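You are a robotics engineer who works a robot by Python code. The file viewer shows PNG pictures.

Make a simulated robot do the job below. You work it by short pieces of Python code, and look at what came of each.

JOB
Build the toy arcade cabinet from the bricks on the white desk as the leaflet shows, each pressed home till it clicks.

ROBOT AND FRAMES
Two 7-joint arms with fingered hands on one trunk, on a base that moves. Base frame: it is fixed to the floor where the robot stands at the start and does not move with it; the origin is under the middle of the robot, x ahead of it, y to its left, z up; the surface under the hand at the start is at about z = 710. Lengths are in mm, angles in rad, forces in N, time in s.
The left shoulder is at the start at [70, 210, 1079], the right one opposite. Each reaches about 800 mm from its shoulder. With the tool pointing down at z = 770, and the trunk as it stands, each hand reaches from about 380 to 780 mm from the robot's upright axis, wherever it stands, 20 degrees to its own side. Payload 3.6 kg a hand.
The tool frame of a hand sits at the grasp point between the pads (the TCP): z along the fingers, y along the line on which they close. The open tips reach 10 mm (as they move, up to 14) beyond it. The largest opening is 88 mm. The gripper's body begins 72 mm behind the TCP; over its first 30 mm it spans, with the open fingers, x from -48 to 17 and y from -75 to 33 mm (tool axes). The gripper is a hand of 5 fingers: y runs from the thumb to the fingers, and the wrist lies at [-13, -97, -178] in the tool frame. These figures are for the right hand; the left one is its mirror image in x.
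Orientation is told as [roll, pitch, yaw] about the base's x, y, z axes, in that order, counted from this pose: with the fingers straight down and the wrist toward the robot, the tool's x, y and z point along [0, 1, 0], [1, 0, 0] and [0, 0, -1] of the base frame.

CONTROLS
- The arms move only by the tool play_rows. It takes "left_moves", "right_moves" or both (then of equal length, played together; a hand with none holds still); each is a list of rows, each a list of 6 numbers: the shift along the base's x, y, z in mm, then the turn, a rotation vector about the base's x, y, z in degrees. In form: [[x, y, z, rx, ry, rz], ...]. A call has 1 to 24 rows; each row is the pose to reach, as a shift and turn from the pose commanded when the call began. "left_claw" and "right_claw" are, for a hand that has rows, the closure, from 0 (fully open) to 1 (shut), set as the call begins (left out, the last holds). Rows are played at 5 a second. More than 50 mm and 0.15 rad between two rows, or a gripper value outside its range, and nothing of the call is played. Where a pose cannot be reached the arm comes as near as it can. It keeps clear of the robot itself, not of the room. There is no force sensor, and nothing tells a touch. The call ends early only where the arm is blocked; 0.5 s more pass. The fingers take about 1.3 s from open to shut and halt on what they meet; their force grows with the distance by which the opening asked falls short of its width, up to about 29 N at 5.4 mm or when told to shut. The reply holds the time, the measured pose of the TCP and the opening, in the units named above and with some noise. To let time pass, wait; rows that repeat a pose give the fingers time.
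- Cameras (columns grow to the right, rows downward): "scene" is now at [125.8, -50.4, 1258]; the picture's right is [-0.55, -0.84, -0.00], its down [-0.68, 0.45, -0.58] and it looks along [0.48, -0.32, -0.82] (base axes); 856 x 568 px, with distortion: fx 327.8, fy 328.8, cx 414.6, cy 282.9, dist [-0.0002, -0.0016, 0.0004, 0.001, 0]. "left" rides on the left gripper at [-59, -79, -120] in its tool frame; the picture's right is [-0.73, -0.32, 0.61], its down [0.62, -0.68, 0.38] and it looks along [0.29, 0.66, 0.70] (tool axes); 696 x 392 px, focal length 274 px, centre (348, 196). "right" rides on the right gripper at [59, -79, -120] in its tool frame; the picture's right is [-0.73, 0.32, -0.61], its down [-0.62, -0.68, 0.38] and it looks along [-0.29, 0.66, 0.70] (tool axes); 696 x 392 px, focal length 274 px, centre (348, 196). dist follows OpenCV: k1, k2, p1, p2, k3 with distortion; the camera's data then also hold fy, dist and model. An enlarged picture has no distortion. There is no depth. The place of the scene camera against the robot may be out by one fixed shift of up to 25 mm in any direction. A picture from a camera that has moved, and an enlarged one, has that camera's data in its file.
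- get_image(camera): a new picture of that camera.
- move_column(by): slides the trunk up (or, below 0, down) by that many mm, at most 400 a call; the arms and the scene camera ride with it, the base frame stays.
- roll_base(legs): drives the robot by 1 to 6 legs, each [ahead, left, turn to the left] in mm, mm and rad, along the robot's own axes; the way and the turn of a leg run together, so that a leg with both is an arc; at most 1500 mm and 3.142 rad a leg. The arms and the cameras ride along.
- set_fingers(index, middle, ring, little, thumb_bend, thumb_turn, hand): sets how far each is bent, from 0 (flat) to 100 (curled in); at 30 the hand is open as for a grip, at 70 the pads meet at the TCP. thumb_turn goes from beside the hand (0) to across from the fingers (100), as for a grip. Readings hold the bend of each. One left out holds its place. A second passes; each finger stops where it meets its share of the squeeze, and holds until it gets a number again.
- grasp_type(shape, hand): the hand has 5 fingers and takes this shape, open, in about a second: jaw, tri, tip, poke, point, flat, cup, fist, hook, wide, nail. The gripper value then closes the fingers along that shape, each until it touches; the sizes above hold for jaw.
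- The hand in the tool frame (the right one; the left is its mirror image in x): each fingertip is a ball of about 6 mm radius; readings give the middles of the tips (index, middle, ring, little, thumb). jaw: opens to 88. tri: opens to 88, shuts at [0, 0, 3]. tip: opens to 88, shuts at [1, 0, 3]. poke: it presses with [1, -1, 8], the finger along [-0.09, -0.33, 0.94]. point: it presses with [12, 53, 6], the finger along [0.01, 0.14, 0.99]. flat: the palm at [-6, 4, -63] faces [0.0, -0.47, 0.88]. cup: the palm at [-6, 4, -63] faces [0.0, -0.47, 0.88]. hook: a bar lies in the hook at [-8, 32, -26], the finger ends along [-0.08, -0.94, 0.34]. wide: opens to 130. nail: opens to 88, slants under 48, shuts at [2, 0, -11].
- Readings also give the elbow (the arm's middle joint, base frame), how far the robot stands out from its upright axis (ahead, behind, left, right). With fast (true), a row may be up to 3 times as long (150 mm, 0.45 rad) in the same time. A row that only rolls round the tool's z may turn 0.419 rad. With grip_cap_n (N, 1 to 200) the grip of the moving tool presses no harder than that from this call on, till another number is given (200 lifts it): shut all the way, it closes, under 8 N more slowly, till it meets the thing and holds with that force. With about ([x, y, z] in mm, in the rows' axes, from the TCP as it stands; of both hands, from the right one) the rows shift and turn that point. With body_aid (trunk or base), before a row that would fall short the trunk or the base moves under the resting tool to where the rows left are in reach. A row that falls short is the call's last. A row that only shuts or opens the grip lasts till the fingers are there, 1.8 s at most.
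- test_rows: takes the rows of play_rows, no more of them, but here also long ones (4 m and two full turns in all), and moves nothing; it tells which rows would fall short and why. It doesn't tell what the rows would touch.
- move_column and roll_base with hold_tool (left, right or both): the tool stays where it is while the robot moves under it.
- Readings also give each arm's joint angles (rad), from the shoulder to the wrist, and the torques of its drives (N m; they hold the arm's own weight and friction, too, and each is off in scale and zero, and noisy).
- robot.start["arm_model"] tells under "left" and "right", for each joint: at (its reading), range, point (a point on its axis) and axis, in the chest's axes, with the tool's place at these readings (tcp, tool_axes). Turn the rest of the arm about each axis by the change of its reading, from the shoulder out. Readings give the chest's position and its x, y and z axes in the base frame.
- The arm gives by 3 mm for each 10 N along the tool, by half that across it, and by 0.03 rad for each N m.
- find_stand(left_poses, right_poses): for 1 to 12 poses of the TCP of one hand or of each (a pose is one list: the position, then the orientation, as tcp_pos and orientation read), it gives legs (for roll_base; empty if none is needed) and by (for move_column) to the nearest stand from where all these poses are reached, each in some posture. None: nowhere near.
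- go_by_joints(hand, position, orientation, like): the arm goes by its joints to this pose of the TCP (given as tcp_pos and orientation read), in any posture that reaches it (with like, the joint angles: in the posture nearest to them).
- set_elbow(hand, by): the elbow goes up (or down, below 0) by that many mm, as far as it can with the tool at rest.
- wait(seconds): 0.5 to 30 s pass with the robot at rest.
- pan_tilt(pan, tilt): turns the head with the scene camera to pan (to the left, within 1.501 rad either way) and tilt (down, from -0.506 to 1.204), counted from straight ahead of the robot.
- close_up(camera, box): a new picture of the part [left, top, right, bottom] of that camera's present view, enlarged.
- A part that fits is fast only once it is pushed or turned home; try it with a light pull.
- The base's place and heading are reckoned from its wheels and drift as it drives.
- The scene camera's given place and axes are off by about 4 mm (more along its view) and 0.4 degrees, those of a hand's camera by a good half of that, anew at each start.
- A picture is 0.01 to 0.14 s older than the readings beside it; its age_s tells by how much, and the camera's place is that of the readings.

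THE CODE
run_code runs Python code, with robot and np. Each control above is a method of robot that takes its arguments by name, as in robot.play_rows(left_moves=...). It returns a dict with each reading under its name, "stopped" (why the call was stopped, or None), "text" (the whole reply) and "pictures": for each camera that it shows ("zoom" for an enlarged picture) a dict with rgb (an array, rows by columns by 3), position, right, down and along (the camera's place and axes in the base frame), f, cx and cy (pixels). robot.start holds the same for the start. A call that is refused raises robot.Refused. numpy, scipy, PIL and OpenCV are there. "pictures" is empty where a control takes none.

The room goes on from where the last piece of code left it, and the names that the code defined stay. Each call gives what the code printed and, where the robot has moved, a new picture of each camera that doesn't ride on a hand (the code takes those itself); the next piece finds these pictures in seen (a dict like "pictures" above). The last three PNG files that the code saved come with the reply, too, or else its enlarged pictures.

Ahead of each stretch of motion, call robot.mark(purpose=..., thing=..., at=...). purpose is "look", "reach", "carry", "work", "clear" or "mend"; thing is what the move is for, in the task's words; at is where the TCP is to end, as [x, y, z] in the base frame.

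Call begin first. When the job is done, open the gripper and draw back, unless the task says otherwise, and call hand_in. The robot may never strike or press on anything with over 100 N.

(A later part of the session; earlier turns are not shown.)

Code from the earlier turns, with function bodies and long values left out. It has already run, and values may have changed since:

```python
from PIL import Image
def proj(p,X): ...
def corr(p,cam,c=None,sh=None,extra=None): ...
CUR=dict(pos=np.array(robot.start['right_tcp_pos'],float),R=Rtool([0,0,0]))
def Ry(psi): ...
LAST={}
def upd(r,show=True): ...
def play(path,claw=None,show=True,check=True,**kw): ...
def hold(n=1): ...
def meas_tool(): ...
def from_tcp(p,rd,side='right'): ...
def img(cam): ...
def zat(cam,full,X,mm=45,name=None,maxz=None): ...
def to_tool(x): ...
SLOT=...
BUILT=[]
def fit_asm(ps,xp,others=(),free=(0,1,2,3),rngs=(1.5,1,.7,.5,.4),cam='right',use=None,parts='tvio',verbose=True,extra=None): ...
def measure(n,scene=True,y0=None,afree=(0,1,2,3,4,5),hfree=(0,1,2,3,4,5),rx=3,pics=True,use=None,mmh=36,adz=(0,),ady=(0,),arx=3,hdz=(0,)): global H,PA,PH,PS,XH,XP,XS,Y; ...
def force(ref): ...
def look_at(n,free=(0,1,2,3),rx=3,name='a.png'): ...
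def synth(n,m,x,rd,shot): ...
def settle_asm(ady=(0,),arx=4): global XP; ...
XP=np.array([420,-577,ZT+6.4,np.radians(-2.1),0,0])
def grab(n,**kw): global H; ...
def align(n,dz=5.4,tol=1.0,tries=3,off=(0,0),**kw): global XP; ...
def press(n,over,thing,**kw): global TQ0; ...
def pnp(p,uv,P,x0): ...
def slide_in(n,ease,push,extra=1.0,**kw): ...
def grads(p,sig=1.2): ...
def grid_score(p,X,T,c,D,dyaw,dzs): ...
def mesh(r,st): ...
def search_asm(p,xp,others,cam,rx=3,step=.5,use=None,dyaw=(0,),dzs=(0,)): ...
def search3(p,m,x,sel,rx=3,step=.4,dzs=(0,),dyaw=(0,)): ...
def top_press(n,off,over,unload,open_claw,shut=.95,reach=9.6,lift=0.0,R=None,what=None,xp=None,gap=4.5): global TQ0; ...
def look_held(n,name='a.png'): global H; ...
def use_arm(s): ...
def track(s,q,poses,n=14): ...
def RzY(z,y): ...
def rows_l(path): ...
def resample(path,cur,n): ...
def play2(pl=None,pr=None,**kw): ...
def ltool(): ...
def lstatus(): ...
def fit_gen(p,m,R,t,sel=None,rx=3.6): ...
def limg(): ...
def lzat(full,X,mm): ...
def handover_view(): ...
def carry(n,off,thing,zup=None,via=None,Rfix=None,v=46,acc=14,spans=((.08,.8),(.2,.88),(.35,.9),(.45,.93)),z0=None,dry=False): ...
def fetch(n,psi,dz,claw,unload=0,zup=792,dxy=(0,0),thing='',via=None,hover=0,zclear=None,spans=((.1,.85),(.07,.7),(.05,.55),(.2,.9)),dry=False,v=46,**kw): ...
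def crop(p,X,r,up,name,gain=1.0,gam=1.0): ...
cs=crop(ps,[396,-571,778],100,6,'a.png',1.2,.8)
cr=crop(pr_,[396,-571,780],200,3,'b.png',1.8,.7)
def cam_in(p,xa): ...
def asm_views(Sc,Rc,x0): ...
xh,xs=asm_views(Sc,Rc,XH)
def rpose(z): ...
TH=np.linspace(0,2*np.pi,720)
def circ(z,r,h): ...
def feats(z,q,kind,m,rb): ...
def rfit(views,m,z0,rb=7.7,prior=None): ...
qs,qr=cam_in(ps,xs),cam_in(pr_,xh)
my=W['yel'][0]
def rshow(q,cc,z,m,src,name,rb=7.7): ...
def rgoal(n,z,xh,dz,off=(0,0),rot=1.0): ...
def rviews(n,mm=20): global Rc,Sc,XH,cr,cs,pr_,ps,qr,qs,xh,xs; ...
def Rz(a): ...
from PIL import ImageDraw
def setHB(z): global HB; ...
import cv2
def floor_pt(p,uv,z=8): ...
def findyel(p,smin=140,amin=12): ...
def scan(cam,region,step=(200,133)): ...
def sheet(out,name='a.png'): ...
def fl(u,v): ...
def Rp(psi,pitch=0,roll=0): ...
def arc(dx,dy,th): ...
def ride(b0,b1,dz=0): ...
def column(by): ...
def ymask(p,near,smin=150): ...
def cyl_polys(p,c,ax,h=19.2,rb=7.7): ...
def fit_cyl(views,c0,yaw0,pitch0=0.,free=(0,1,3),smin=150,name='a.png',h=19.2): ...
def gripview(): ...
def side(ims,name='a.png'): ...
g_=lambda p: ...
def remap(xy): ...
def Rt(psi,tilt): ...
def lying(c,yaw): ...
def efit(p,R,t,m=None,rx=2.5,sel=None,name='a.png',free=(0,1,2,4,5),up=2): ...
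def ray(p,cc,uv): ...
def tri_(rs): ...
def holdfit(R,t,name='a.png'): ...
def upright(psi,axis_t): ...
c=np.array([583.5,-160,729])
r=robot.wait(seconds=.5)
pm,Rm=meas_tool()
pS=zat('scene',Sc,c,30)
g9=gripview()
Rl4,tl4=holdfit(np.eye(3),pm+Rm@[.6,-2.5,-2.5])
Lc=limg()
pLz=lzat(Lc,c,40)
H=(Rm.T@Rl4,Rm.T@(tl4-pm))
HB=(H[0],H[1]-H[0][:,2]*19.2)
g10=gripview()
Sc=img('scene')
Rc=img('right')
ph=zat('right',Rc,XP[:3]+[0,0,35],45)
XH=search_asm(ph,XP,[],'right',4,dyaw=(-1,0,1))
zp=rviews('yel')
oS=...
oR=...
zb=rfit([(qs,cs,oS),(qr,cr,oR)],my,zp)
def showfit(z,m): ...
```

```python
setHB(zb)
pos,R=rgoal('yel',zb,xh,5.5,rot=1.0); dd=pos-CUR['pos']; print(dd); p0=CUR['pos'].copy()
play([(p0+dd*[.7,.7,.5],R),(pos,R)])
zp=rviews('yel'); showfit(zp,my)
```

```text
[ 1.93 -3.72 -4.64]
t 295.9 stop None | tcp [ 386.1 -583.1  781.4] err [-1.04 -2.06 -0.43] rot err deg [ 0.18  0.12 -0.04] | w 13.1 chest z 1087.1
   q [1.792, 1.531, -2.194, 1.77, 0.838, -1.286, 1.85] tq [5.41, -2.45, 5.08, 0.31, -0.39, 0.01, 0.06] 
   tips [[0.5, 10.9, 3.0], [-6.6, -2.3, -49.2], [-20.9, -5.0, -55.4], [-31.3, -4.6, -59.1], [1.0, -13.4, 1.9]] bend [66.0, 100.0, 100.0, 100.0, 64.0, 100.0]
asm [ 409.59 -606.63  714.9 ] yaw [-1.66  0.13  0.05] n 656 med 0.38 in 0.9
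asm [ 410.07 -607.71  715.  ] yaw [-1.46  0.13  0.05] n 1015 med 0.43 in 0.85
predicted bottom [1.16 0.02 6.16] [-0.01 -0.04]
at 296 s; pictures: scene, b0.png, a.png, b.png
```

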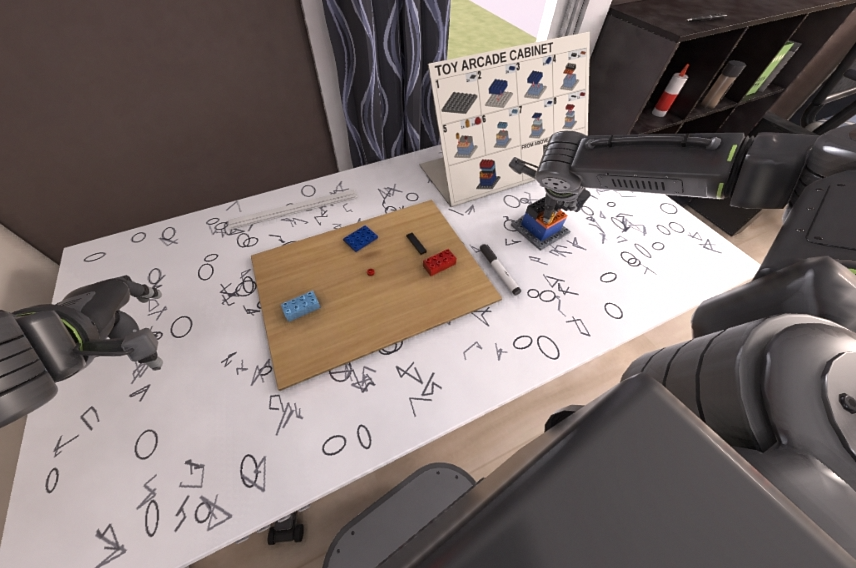

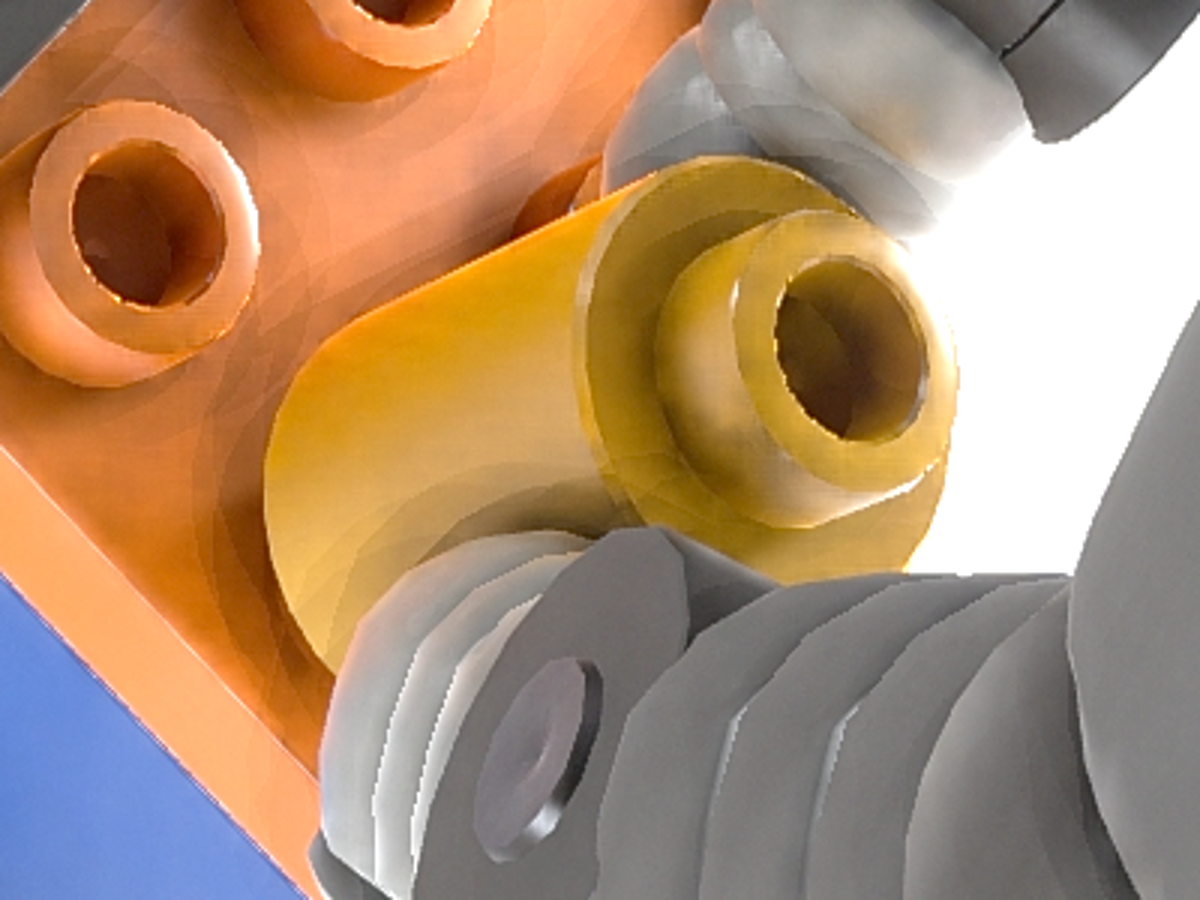

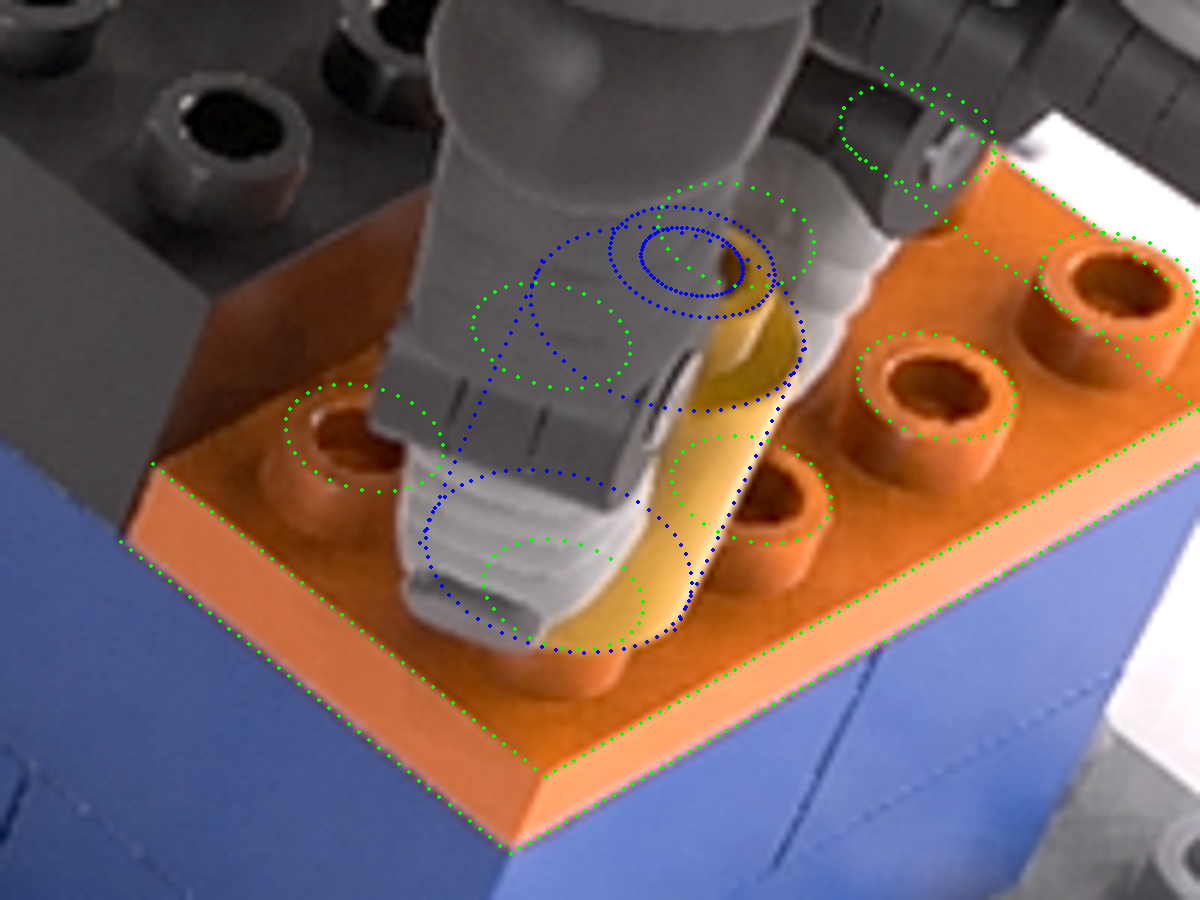

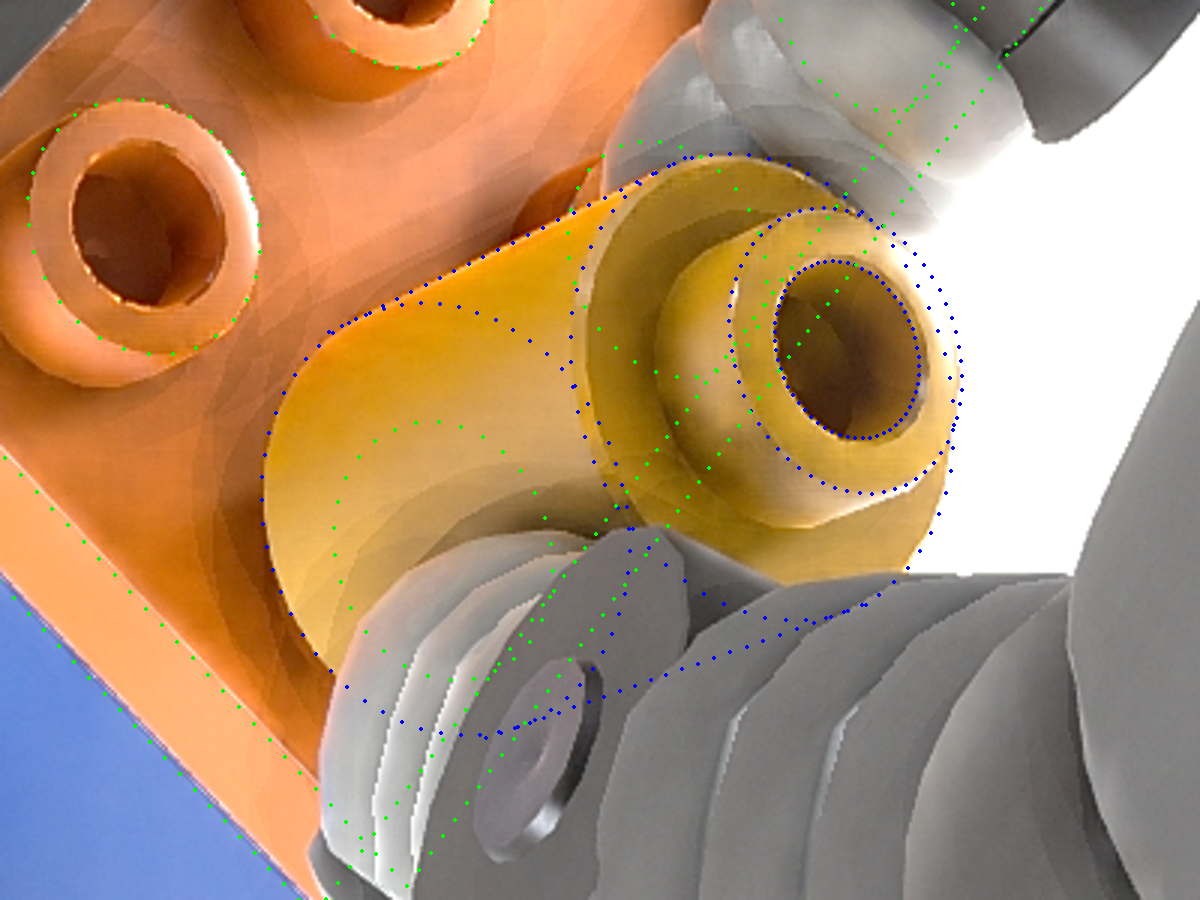

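```python
pos,R=rgoal('yel',zp,xh,5.0,rot=0,off=(.15,0)); dd=pos-CUR['pos']; print(dd)
play([(pos,R)])
zp=rviews('yel'); showfit(zp,my); Image.open('a.png').save('a.png')
```

```text
[-1.01  0.01 -1.16]
t 296.4 stop None | tcp [ 387.6 -585.   780.8] err [ 1.47 -3.97  0.12] rot err deg [ 0.2   0.   -0.04] | w 13.1 chest z 1087.1
   q [1.791, 1.529, -2.196, 1.766, 0.838, -1.281, 1.854] tq [5.59, -2.26, 5.1, 0.27, -0.4, 0.0, 0.08] 
   tips [[0.5, 10.9, 3.0], [-6.6, -2.3, -49.2], [-20.9, -5.0, -55.4], [-31.3, -4.6, -59.1], [1.0, -13.4, 1.9]] bend [66.0, 100.0, 100.0, 100.0, 64.0, 100.0]
asm [ 409.34 -605.93  716.45] yaw [-2.24 -0.06  0.49] n 392 med 0.83 in 0.57
asm [ 409.86 -607.99  714.76] yaw [-1.82 -0.06  0.49] n 1013 med 0.56 in 0.78
predicted bottom [ 2.43 -2.92  3.94] [ 0.23 -0.58]
at 296 s; pictures: scene, b0.png, b.png, a.png
```

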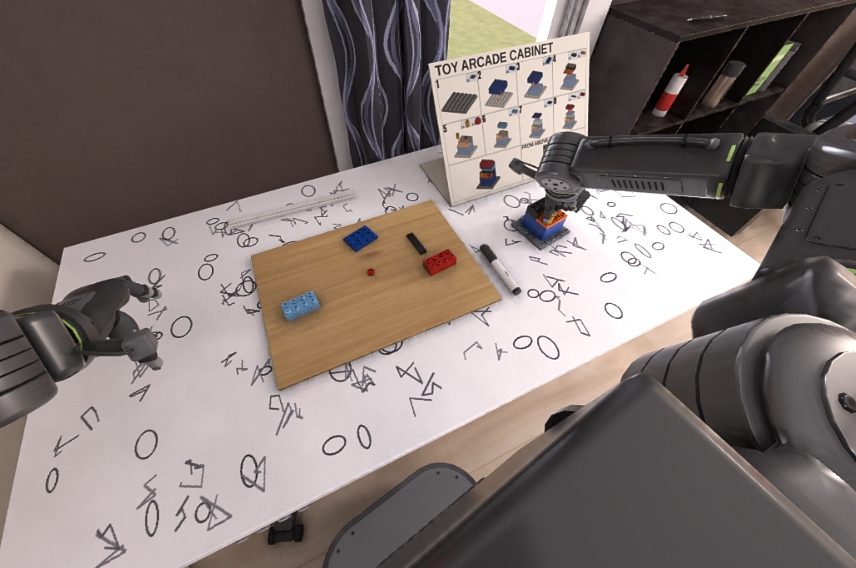

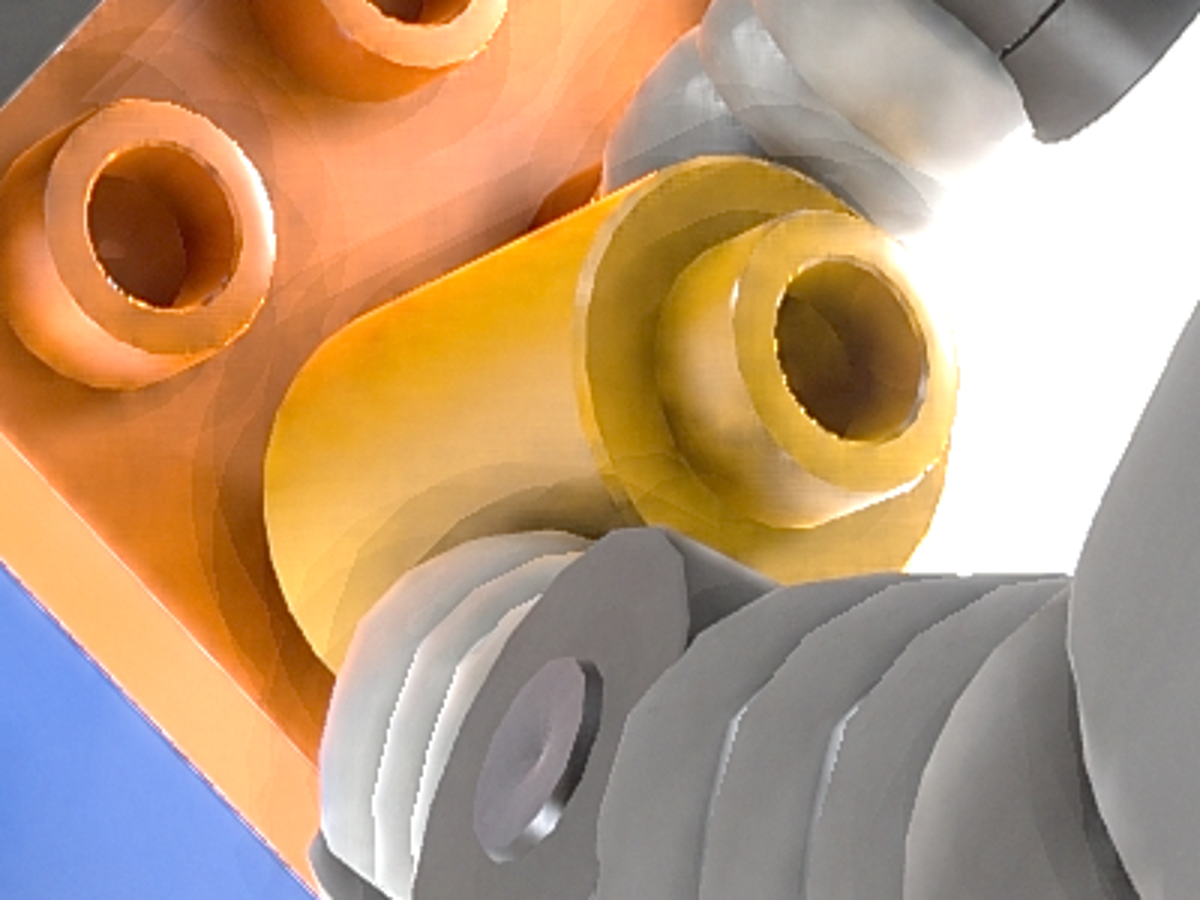

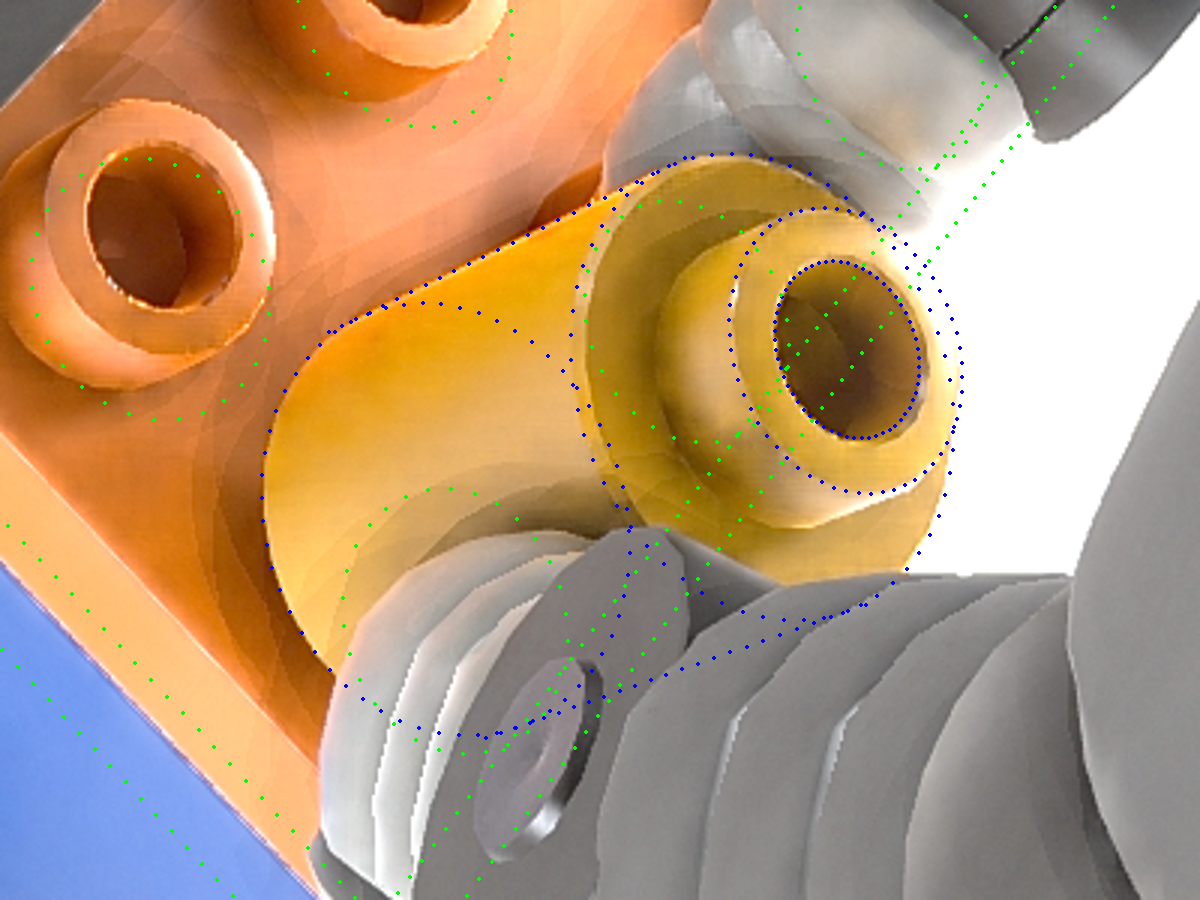

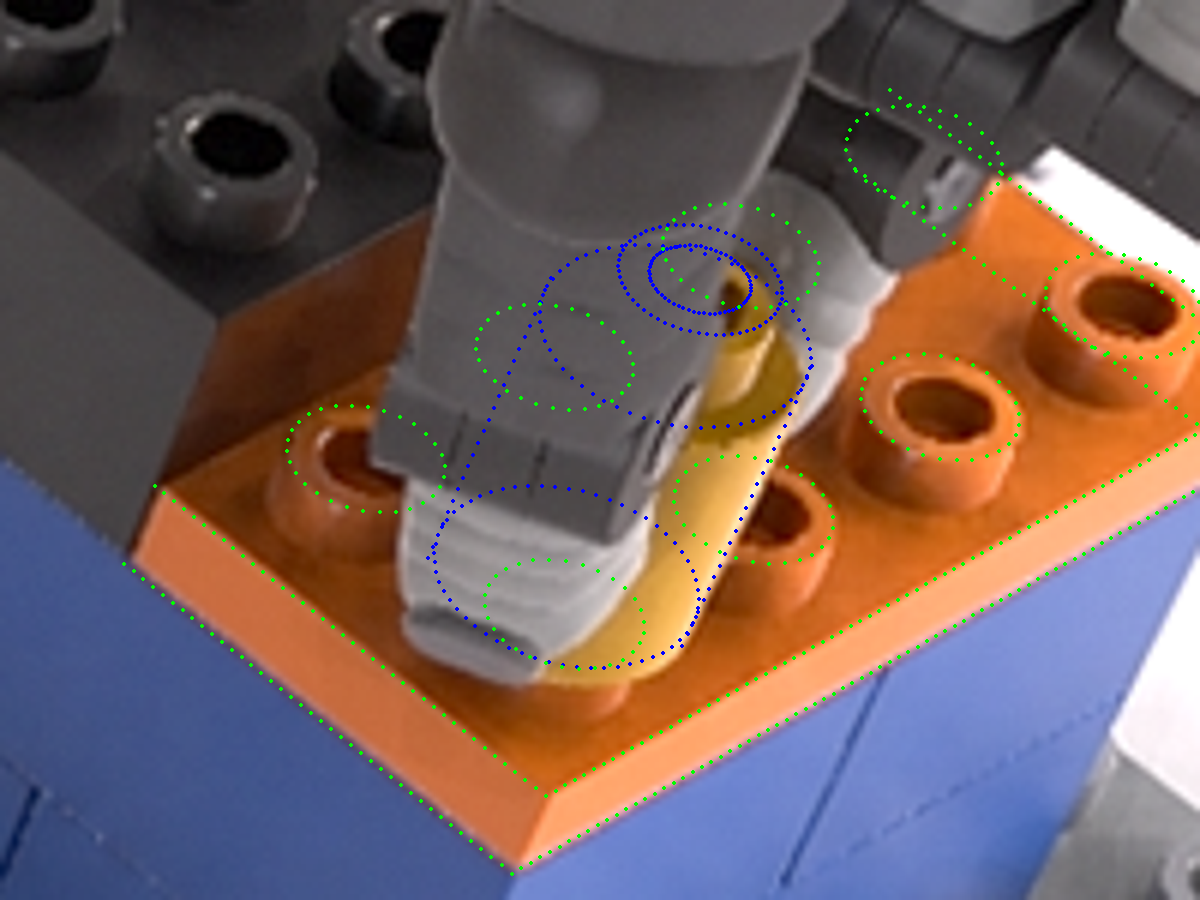

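```python
XS=np.array([410.1,-607.7,715.0,np.radians(-1.45),0,0]); XH=np.array([409.6,-606.6,715.2,np.radians(-1.66),0,0])
def asm_views(Sc,Rc,x0):
    global XS
    top=max([SLOT[k][2] for k in BUILT]); x0=x0.copy(); x0[4:]=0; x0[2]=715.3
    ph=zat('right',Rc,x0[:3]+[0,0,top*.6],45); best=None
    for dz in(-1.5,0,1.5):
        x1=search_asm(ph,x0+[0,0,dz,0,0,0],[],'right',4,dyaw=(0,)); x1,info=fit_asm(ph,x1,free=(0,1,2,3,4,5),cam='right',rngs=(1,.8,.6,.5,.4),verbose=False)
        sc=inl_of(info)
        if best is None or sc>best[0]: best=(sc,x1)
    xh,_=fit_asm(ph,best[1],free=(0,1,2,3,4,5),cam='right',rngs=(.5,.4))
    pz=zat('scene',Sc,x0[:3]+[0,0,top*.5],48+top*.4); x1=XS.copy(); x1[3]=xh[3]; x1=search_asm(pz,x1,[],'scene',3,dyaw=(0,)); xs,_=fit_asm(pz,x1,free=(0,1,2,3),cam='scene',rngs=(1,.8,.6,.5,.4)); XS=xs.copy()
    return xh,xs
ph=zat('right',Rc,XH[:3]+[0,0,35],45); x1,info=fit_asm(ph,search_asm(ph,XH,[],'right',4,dyaw=(0,)),free=(0,1,2,3,4,5),cam='right'); print(type(info),info if not hasattr(info,'shape') else info.shape)
```

```text
[ 0.72,  0.69],
       [ 0.72,  0.69],
       [ 0.72,  0.69],
       [ 0.72,  0.69],
       [ 0.72,  0.69],
       [ 0.72,  0.69],
       [ 0.72,  0.69],
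       [ 0.72,  0.69],
       [ 0.72,  0.69],
       [ 0.72,  0.69],
       [ 0.72,  0.69],
       [ 0.72,  0.69],
       [ 0.72,  0.69],
       [ 0.72,  0.69],
       [ 0.72,  0.69],
       [ 0.72,  0.69],
       [ 0.72,  0.69],
       [ 0.72,  0.69],
       [ 0.72,  0.69],
       [ 0.72,  0.69],
       [ 0.72,  0.69],
       [ 0.72,  0.69],
       [ 0.72,  0.69],
       [ 0.72,  0.69],
       [ 0.72,  0.69],
       [ 0.72,  0.69],
       [ 0.72,  0.69],
       [ 0.72,  0.69],
       [ 0.72,  0.69],
       [ 0.72,  0.69],
       [ 0.72,  0.69],
       [-0.53, -0.85],
       [-0.53, -0.85],
       [-0.53, -0.85],
       [-0.53, -0.85],
       [-0.53, -0.85],
       [-0.53, -0.85],
       [-0.53, -0.85],
       [-0.53, -0.85],
       [-0.53, -0.85],
       [ 0.76, -0.65],
       [ 0.76, -0.65],
       [ 0.76, -0.65],
       [ 0.76, -0.65],
       [ 0.76, -0.65],
       [ 0.76, -0.65],
       [ 0.76, -0.65],
       [ 0.76, -0.65],
       [ 0.76, -0.65],
       [ 0.76, -0.65],
       [ 0.76, -0.65],
       [ 0.76, -0.65],
       [ 0.76, -0.65],
       [ 0.76, -0.65],
       [ 0.76, -0.65],
       [ 0.76, -0.65],
       [ 0.74, -0.67],
       [ 0.38, -0.93],
       [-0.14, -0.99],
       [-0.68, -0.73],
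       [-0.98, -0.21],
       [-0.96,  0.29],
       [-0.74,  0.67],
       [-0.36,  0.93],
       [ 0.16,  0.99],
       [ 0.71,  0.71],
       [ 0.98,  0.19],
       [ 0.96, -0.3 ],
       [ 0.74, -0.67],
       [ 0.38, -0.92],
       [-0.13, -0.99],
       [-0.68, -0.74],
       [-0.98, -0.22],
       [-0.96,  0.29],
       [-0.74,  0.68],
       [-0.36,  0.93],
       [ 0.17,  0.98],
       [ 0.71,  0.7 ],
       [ 0.98,  0.19],
       [ 0.95, -0.3 ],
       [ 0.74, -0.67],
       [ 0.4 , -0.92],
       [-0.07, -1.  ],
       [-0.61, -0.79],
       [-0.96, -0.27],
       [-0.96,  0.28],
       [-0.74,  0.67],
       [-0.39,  0.92],
       [ 0.1 ,  1.  ],
       [ 0.64,  0.77],
       [ 0.97,  0.24],
       [ 0.96, -0.29],
       [ 0.74, -0.67],
       [ 0.4 , -0.91],
       [-0.06, -1.  ],
       [-0.61, -0.8 ],
       [-0.96, -0.27],
       [-0.96,  0.28],
       [-0.74,  0.68],
       [-0.38,  0.92],
       [ 0.11,  0.99],
       [ 0.65,  0.76],
       [ 0.97,  0.24],
       [ 0.96, -0.29],
       [ 0.75, -0.66],
       [ 0.41, -0.91],
       [-0.1 , -1.  ],
       [-0.68, -0.73],
       [-0.98, -0.18],
       [-0.95,  0.3 ],
       [-0.75,  0.66],
       [-0.4 ,  0.92],
       [ 0.12,  0.99],
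       [ 0.71,  0.71],
       [ 0.99,  0.17],
       [ 0.95, -0.31],
       [ 0.75, -0.66],
       [ 0.42, -0.91],
       [-0.09, -1.  ],
       [-0.68, -0.74],
       [-0.98, -0.19],
       [-0.95,  0.3 ],
       [-0.75,  0.67],
       [-0.4 ,  0.92],
       [ 0.13,  0.99],
       [ 0.71,  0.7 ],
       [ 0.99,  0.16],
       [ 0.95, -0.31],
       [ 0.75, -0.66],
       [ 0.43, -0.9 ],
       [-0.03, -1.  ],
       [-0.61, -0.79],
       [-0.97, -0.24],
       [-0.96,  0.3 ],
       [-0.75,  0.66],
       [-0.42,  0.91],
       [ 0.06,  1.  ],
       [ 0.64,  0.77],
       [ 0.98,  0.21],
       [ 0.95, -0.3 ],
       [ 0.75, -0.66],
       [ 0.44, -0.9 ],
       [-0.03, -1.  ],
       [-0.61, -0.8 ],
       [-0.97, -0.24],
       [-0.96,  0.29],
       [-0.75,  0.67],
       [-0.42,  0.91],
       [ 0.07,  1.  ],
       [ 0.65,  0.76],
       [ 0.98,  0.21],
       [ 0.95, -0.3 ],
       [ 0.76, -0.65],
       [ 0.44, -0.9 ],
       [-0.06, -1.  ],
       [-0.68, -0.73],
       [-0.99, -0.16],
       [-0.95,  0.32],
       [-0.75,  0.66],
       [-0.43,  0.9 ],
       [ 0.09,  1.  ],
       [ 0.71,  0.71],
       [ 0.99,  0.14],
       [ 0.95, -0.32],
       [ 0.76, -0.65],
       [ 0.45, -0.89],
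       [-0.05, -1.  ],
       [-0.68, -0.74],
       [-0.99, -0.16],
       [-0.95,  0.32],
       [-0.75,  0.66],
       [-0.43,  0.9 ],
       [ 0.09,  1.  ],
       [ 0.71,  0.7 ],
       [ 0.99,  0.13],
       [ 0.95, -0.33],
       [ 0.76, -0.65],
       [ 0.46, -0.89],
       [ 0.  , -1.  ],
       [-0.61, -0.79],
       [-0.98, -0.21],
       [-0.95,  0.31],
       [-0.75,  0.66],
       [-0.45,  0.89],
       [ 0.02,  1.  ],
       [ 0.64,  0.77],
       [ 0.98,  0.19],
       [ 0.95, -0.32],
       [ 0.76, -0.65],
       [ 0.46, -0.89],
       [ 0.01, -1.  ],
       [-0.61, -0.8 ],
       [-0.98, -0.21],
       [-0.95,  0.31],
       [-0.75,  0.66],
       [-0.45,  0.9 ],
       [ 0.03,  1.  ],
       [ 0.65,  0.76],
       [ 0.98,  0.18],
       [ 0.95, -0.32],
       [ 0.76, -0.65],
       [ 0.47, -0.88],
       [-0.02, -1.  ],
       [-0.68, -0.73],
       [-0.99, -0.13],
       [-0.94,  0.33],
       [-0.76,  0.65],
       [-0.46,  0.89],
       [ 0.05,  1.  ],
       [ 0.71,  0.71],
       [ 0.99,  0.11],
       [ 0.94, -0.34],
       [ 0.76, -0.65],
       [ 0.48, -0.88],
       [-0.02, -1.  ],
       [-0.68, -0.74],
       [-0.99, -0.14],
       [-0.94,  0.33],
       [-0.76,  0.65],
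       [-0.46,  0.89],
       [ 0.06,  1.  ],
       [ 0.71,  0.7 ],
       [ 0.99,  0.11],
       [ 0.94, -0.34],
       [ 0.76, -0.65],
       [ 0.49, -0.87],
       [ 0.04, -1.  ],
       [-0.61, -0.79],
       [-0.98, -0.18],
       [-0.95,  0.32],
       [-0.76,  0.65],
       [-0.48,  0.88],
       [-0.01,  1.  ],
       [ 0.64,  0.77],
       [ 0.99,  0.16],
       [ 0.94, -0.33],
       [ 0.76, -0.65],
       [ 0.49, -0.87],
       [ 0.04, -1.  ],
       [-0.61, -0.8 ],
       [-0.98, -0.18],
       [-0.95,  0.32],
       [-0.76,  0.65],
       [-0.47,  0.88],
       [-0.  ,  1.  ],
       [ 0.65,  0.76],
       [ 0.99,  0.15],
       [ 0.94, -0.33]]), 'sc': np.float64(4.818174933776515), 'g': array([ 7.57,  3.52,  0.91,  0.86,  2.29,  1.32,  3.35, 89.76, 86.36, 42.31, 86.77, 66.54, 84.48, 56.14, 67.27, 85.13, 74.65, 26.84, 20.15, 35.76, 31.89,
       28.11, 31.95, 20.63, 17.81, 25.73, 19.82, 15.29, 15.32, 17.87, 22.24, 17.65,  6.49,  5.99, 13.49, 15.12, 13.08,  7.52,  9.69,  7.  ,  7.49,  7.47,
       13.23, 21.51, 23.9 , 21.55, 17.55, 15.09, 31.86, 24.87, 21.7 , 16.38, 11.54, 12.68, 10.88, 16.63, 12.79, 19.53, 18.06, 25.22, 21.44, 10.58, 18.05,
       24.67, 14.91, 23.23, 19.99, 19.31, 14.55, 18.69, 24.58, 23.06, 16.25, 19.02, 17.8 , 19.65, 16.93, 14.76, 20.78, 18.53, 14.39, 26.85, 31.78, 78.72,
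       81.06, 84.5 , 84.75, 83.98, 83.8 , 18.69, 17.86, 22.42, 18.95, 19.32, 16.97, 29.24, 31.75, 12.8 , 86.57, 43.63, 38.04, 41.66, 26.41, 85.34, 89.92,
       92.1 , 91.39, 95.29, 52.32, 35.62,  0.71,  1.26,  1.05, 23.47, 38.17, 35.61, 36.88, 35.16, 31.84, 26.21, 25.21, 23.13, 28.59, 35.77, 39.81, 40.19,
       24.91,  6.87,  2.7 ,  3.93, 34.31, 13.12,  9.84,  4.56, 10.65, 12.95, 48.92, 57.18, 35.53, 34.28, 36.32, 34.55, 41.84, 31.72, 28.33, 33.09, 31.56,
       42.9 , 41.03, 37.91, 18.17,  3.92,  5.55, 12.82,  9.96, 13.5 ,  0.44,  4.4 , 21.68, 17.75, 52.07, 28.35, 41.84, 37.27, 41.88, 44.52, 37.79, 33.05,
       31.43, 35.37, 42.36, 45.01, 44.25, 41.98, 27.91, 10.6 ,  0.92,  6.86, 32.17, 37.21, 26.48, 19.37,  9.57, 12.31, 57.84, 50.62, 39.68, 38.04, 42.52,
       37.82, 36.39, 37.04, 33.67, 30.68, 40.08, 45.92, 42.62, 40.42, 23.65, 14.77,  7.19, 30.87,  9.18, 19.59, 27.55, 30.94, 42.9 , 28.89, 61.46, 28.47,
       42.88, 37.97, 54.58, 41.14, 45.14, 40.07, 33.42, 42.34, 51.26, 48.28, 51.  , 46.12, 36.9 , 19.07,  4.76,  6.56, 36.66, 38.7 , 32.99, 24.4 ,  6.78,
       20.48, 63.02, 47.66, 38.93, 32.8 , 43.68, 41.76, 41.49, 36.9 , 37.97, 38.88, 47.52, 45.76, 41.79, 43.55, 26.52, 10.87,  1.65, 18.55,  8.63, 11.85,
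       28.77, 35.3 , 38.9 , 27.5 , 62.78, 30.24, 40.97, 34.86, 50.35, 39.17, 41.47, 42.38, 41.8 , 40.43, 46.29, 49.04, 48.26, 45.77, 83.25, 92.03,  4.97,
        8.91, 31.49, 32.97, 32.43, 29.51,  4.45, 34.76, 45.27, 69.97,  1.09,  0.65,  0.03,  0.89, 39.53, 41.45, 39.47, 40.6 , 47.96, 44.11, 44.6 , 44.62,
       27.78,  0.65,  0.04, 12.63, 17.26, 20.06, 30.44, 40.97, 41.07, 43.71, 36.66, 77.28])})]
at 296 s; pictures: 1121_zoom.png
```

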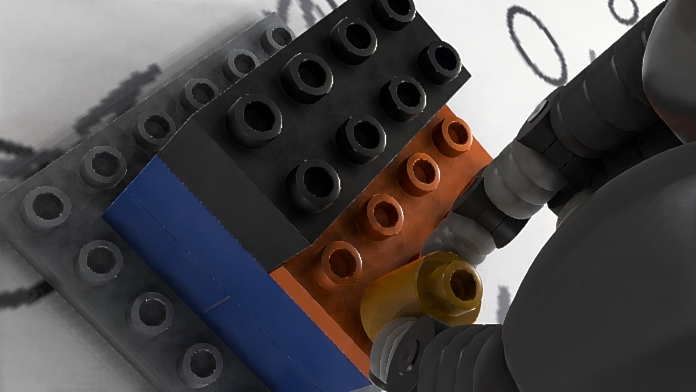

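```python
import io,contextlib,re
def asm_views(Sc,Rc,x0):
    global XS
    top=max([SLOT[k][2] for k in BUILT]); x0=x0.copy(); x0[4:]=0; x0[2]=715.3
    ph=zat('right',Rc,x0[:3]+[0,0,top*.6],45); best=None
    for dz in(-1.5,0,1.5):
        f=io.StringIO()
        with contextlib.redirect_stdout(f):
            x1=search_asm(ph,x0+[0,0,dz,0,0,0],[],'right',4,dyaw=(0,)); x1,_=fit_asm(ph,x1,free=(0,1,2,3,4,5),cam='right',rngs=(1,.8,.6,.5,.4))
        k=re.findall(r'n (\d+) med ([\d.]+) in ([\d.]+)',f.getvalue())[-1]; sc=int(k[0])*float(k[2])
        if best is None or sc>best[0]: best=(sc,x1)
    xh,_=fit_asm(ph,best[1],free=(0,1,2,3,4,5),cam='right',rngs=(.5,.4))
    pz=zat('scene',Sc,x0[:3]+[0,0,top*.5],48+top*.4); x1=XS.copy(); x1[3]=xh[3]; x1=search_asm(pz,x1,[],'scene',3,dyaw=(0,)); xs,_=fit_asm(pz,x1,free=(0,1,2,3),cam='scene',rngs=(1,.8,.6,.5,.4)); XS=xs.copy()
    return xh,xs
zp=rviews('yel'); showfit(zp,my); Image.open('a.png').save('a.png')
```

```text
asm [ 411.02 -608.15  715.55] yaw [-1.65  0.19 -0.05] n 651 med 0.4 in 0.9
asm [ 410.09 -607.8   715.  ] yaw [-1.5  0.   0. ] n 1020 med 0.46 in 0.84
predicted bottom [ 1.35 -0.3   4.93] [-0.04 -0.06]
at 296 s; pictures: b0.png, b.png, a.png
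```

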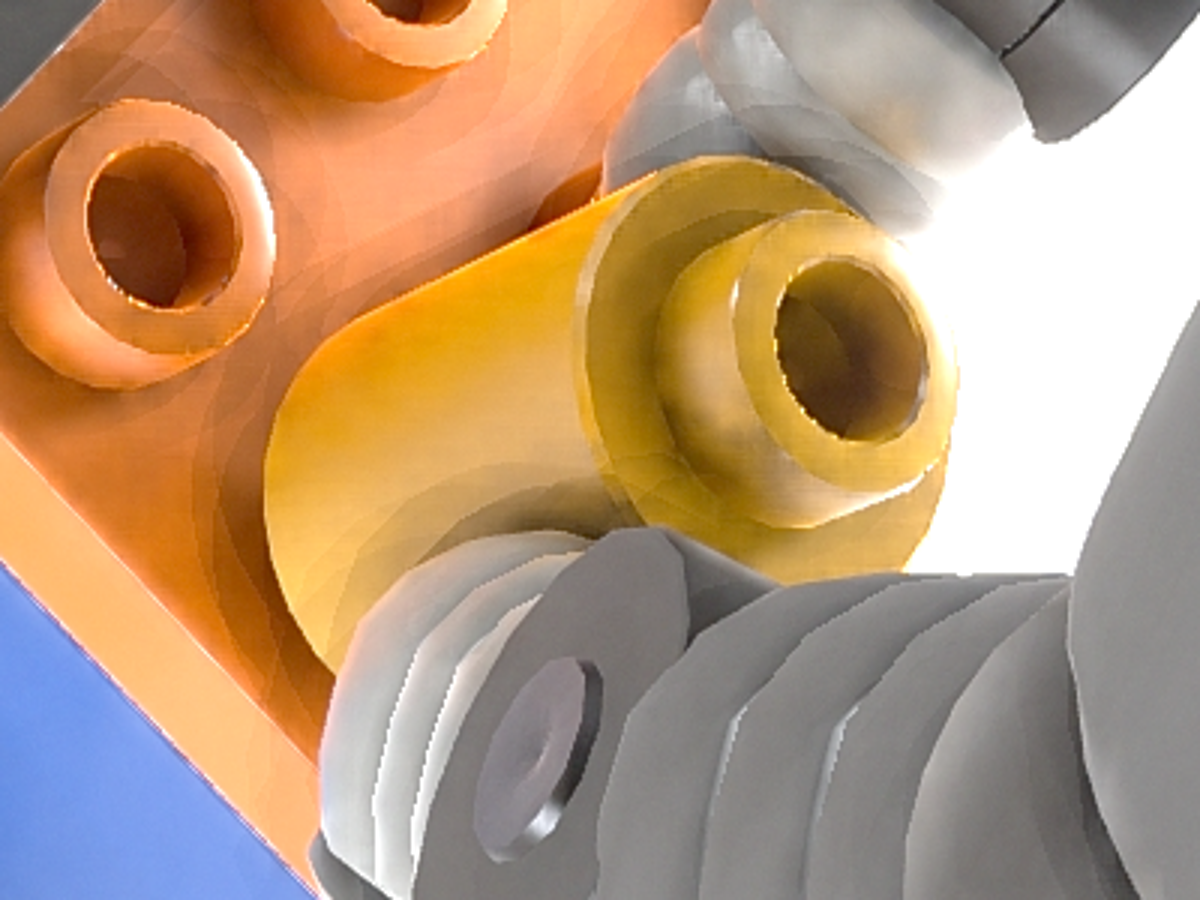

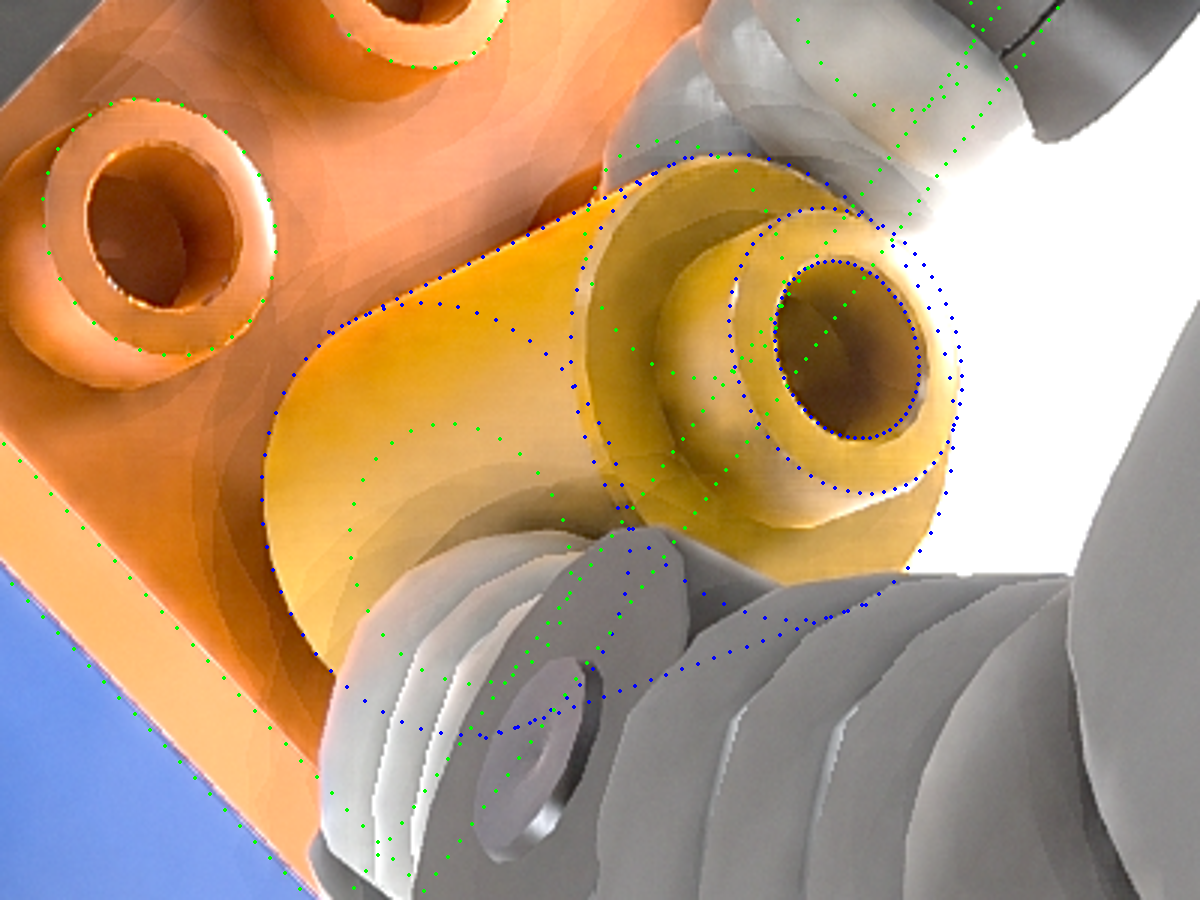

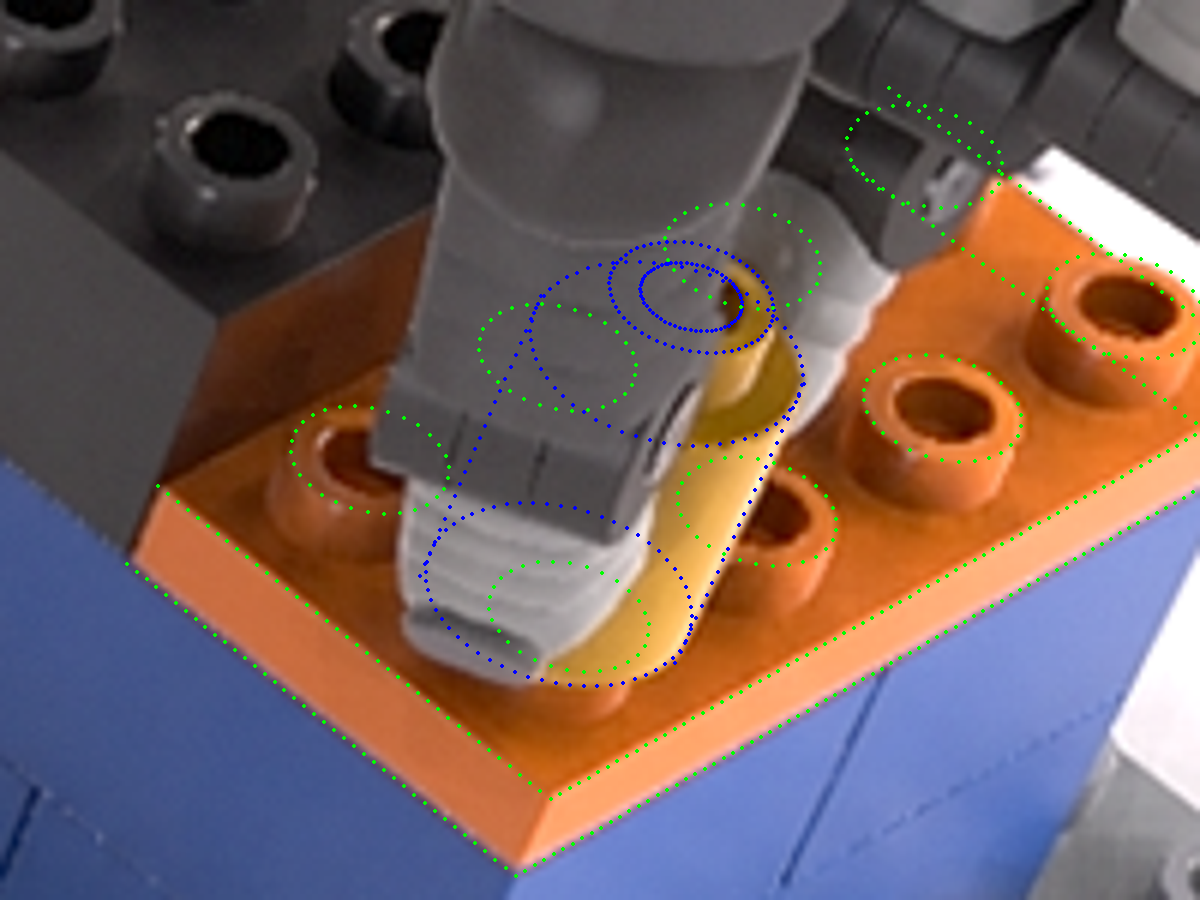

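```python
pos,R=rgoal('yel',zp,xh,5.0,rot=0); dd=pos-CUR['pos']; print(dd)
play([(pos,R)])
zp=rviews('yel'); showfit(zp,my); 
Image.fromarray(np.hstack([np.array(Image.open(k).resize((800,600))) for k in('a.png','b.png')])).save('c.png')
import os
def only(*keep):
    for k in('a.png','b.png','a0.png','b0.png','c.png'):
        if k not in keep and os.path.exists(k): os.replace(k,k.replace('.png','.bak'))
only('c.png')
```

```text
[-1.34  0.34  0.07]
t 297.0 stop None | tcp [ 385.  -583.   781.1] err [ 0.21 -2.31  0.35] rot err deg [ 0.2   0.   -0.04] | w 13.3 chest z 1087.1
   q [1.791, 1.534, -2.192, 1.777, 0.834, -1.288, 1.854] tq [6.02, -1.89, 5.36, 0.56, -0.43, -0.14, 0.07] 
   tips [[0.1, 11.3, 3.1], [-6.6, -2.3, -49.2], [-21.2, -3.9, -55.4], [-31.3, -4.6, -59.1], [0.3, -12.2, 2.1]] bend [65.0, 100.0, 100.0, 100.0, 64.0, 100.0]
asm [ 410.12 -606.97  715.14] yaw [-1.69  0.2  -0.03] n 650 med 0.36 in 0.9
asm [ 410.15 -607.89  714.96] yaw [-1.5  0.   0. ] n 1027 med 0.44 in 0.85
predicted bottom [-0.4   0.47  5.62] [-0.05 -0.08]
at 297 s; pictures: scene, c.png
```

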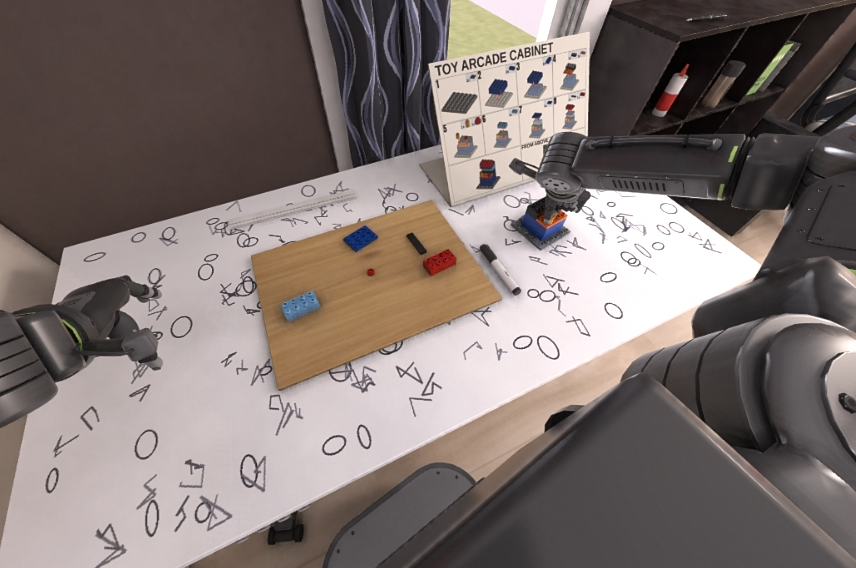

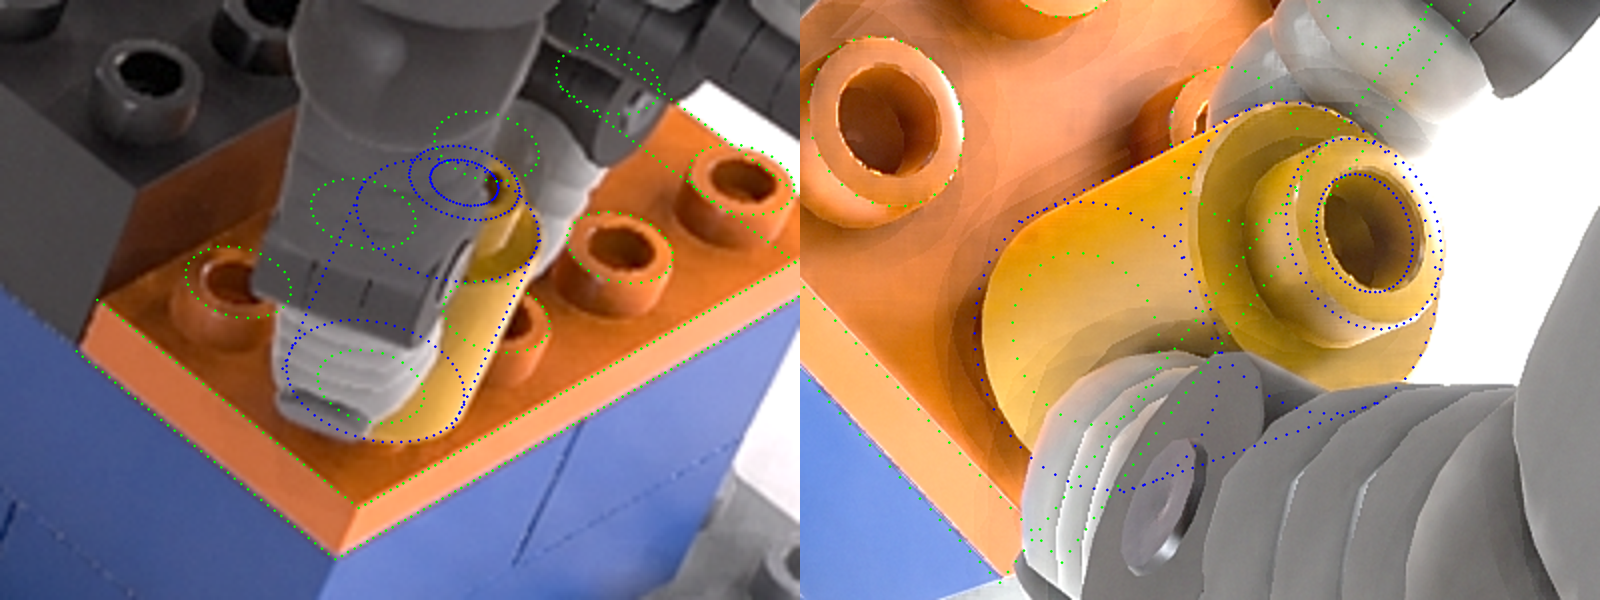

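```python
def hb_shift(gref,ptsT):
    pic=robot.close_up(camera='right',box=[280,190,396,275])['pictures']['zoom']; p=corr(from_tcp(pic,LAST),'right'); pm,Rm=meas_tool(); out=[]
    for P_ in ptsT:
        X=pm+Rm@P_; u,v=proj(p,X)[0].round().astype(int); r_=26
        a=gref[v-r_:v+r_,u-r_:u+r_]; b=pic['rgb'][v-r_-18:v+r_+18,u-r_-18:u+r_+18]
        ed=lambda im:cv2.GaussianBlur(np.hypot(*[cv2.Sobel(im.astype(np.float32).sum(2),cv2.CV_32F,*k) for k in((1,0),(0,1))]),(0,0),1)
        Rs=cv2.matchTemplate(cv2.resize(ed(b),None,fx=3,fy=3),cv2.resize(ed(a),None,fx=3,fy=3),cv2.TM_CCOEFF_NORMED); j,i=np.unravel_index(Rs.argmax(),Rs.shape); du=np.array([i,j])/3-18
        J=np.array([proj(p,X+Rm[:,k])[0]-proj(p,X)[0] for k in(0,1)]).T; out.append(np.linalg.solve(J,du)); print(du.round(1),Rs.max().round(2),out[-1])
    return out
sh=hb_shift(g10,[HB[1]+HB[0][:,2]*23.55,HB[1]+np.array([7,2.5,0])])
```

```text
[ 2.7 -1.7] 0.91 [-0.24  0.41]
[2.7 0.7] 0.72 [-0.37  0.16]
at 297 s; pictures: 1137_zoom.png
```

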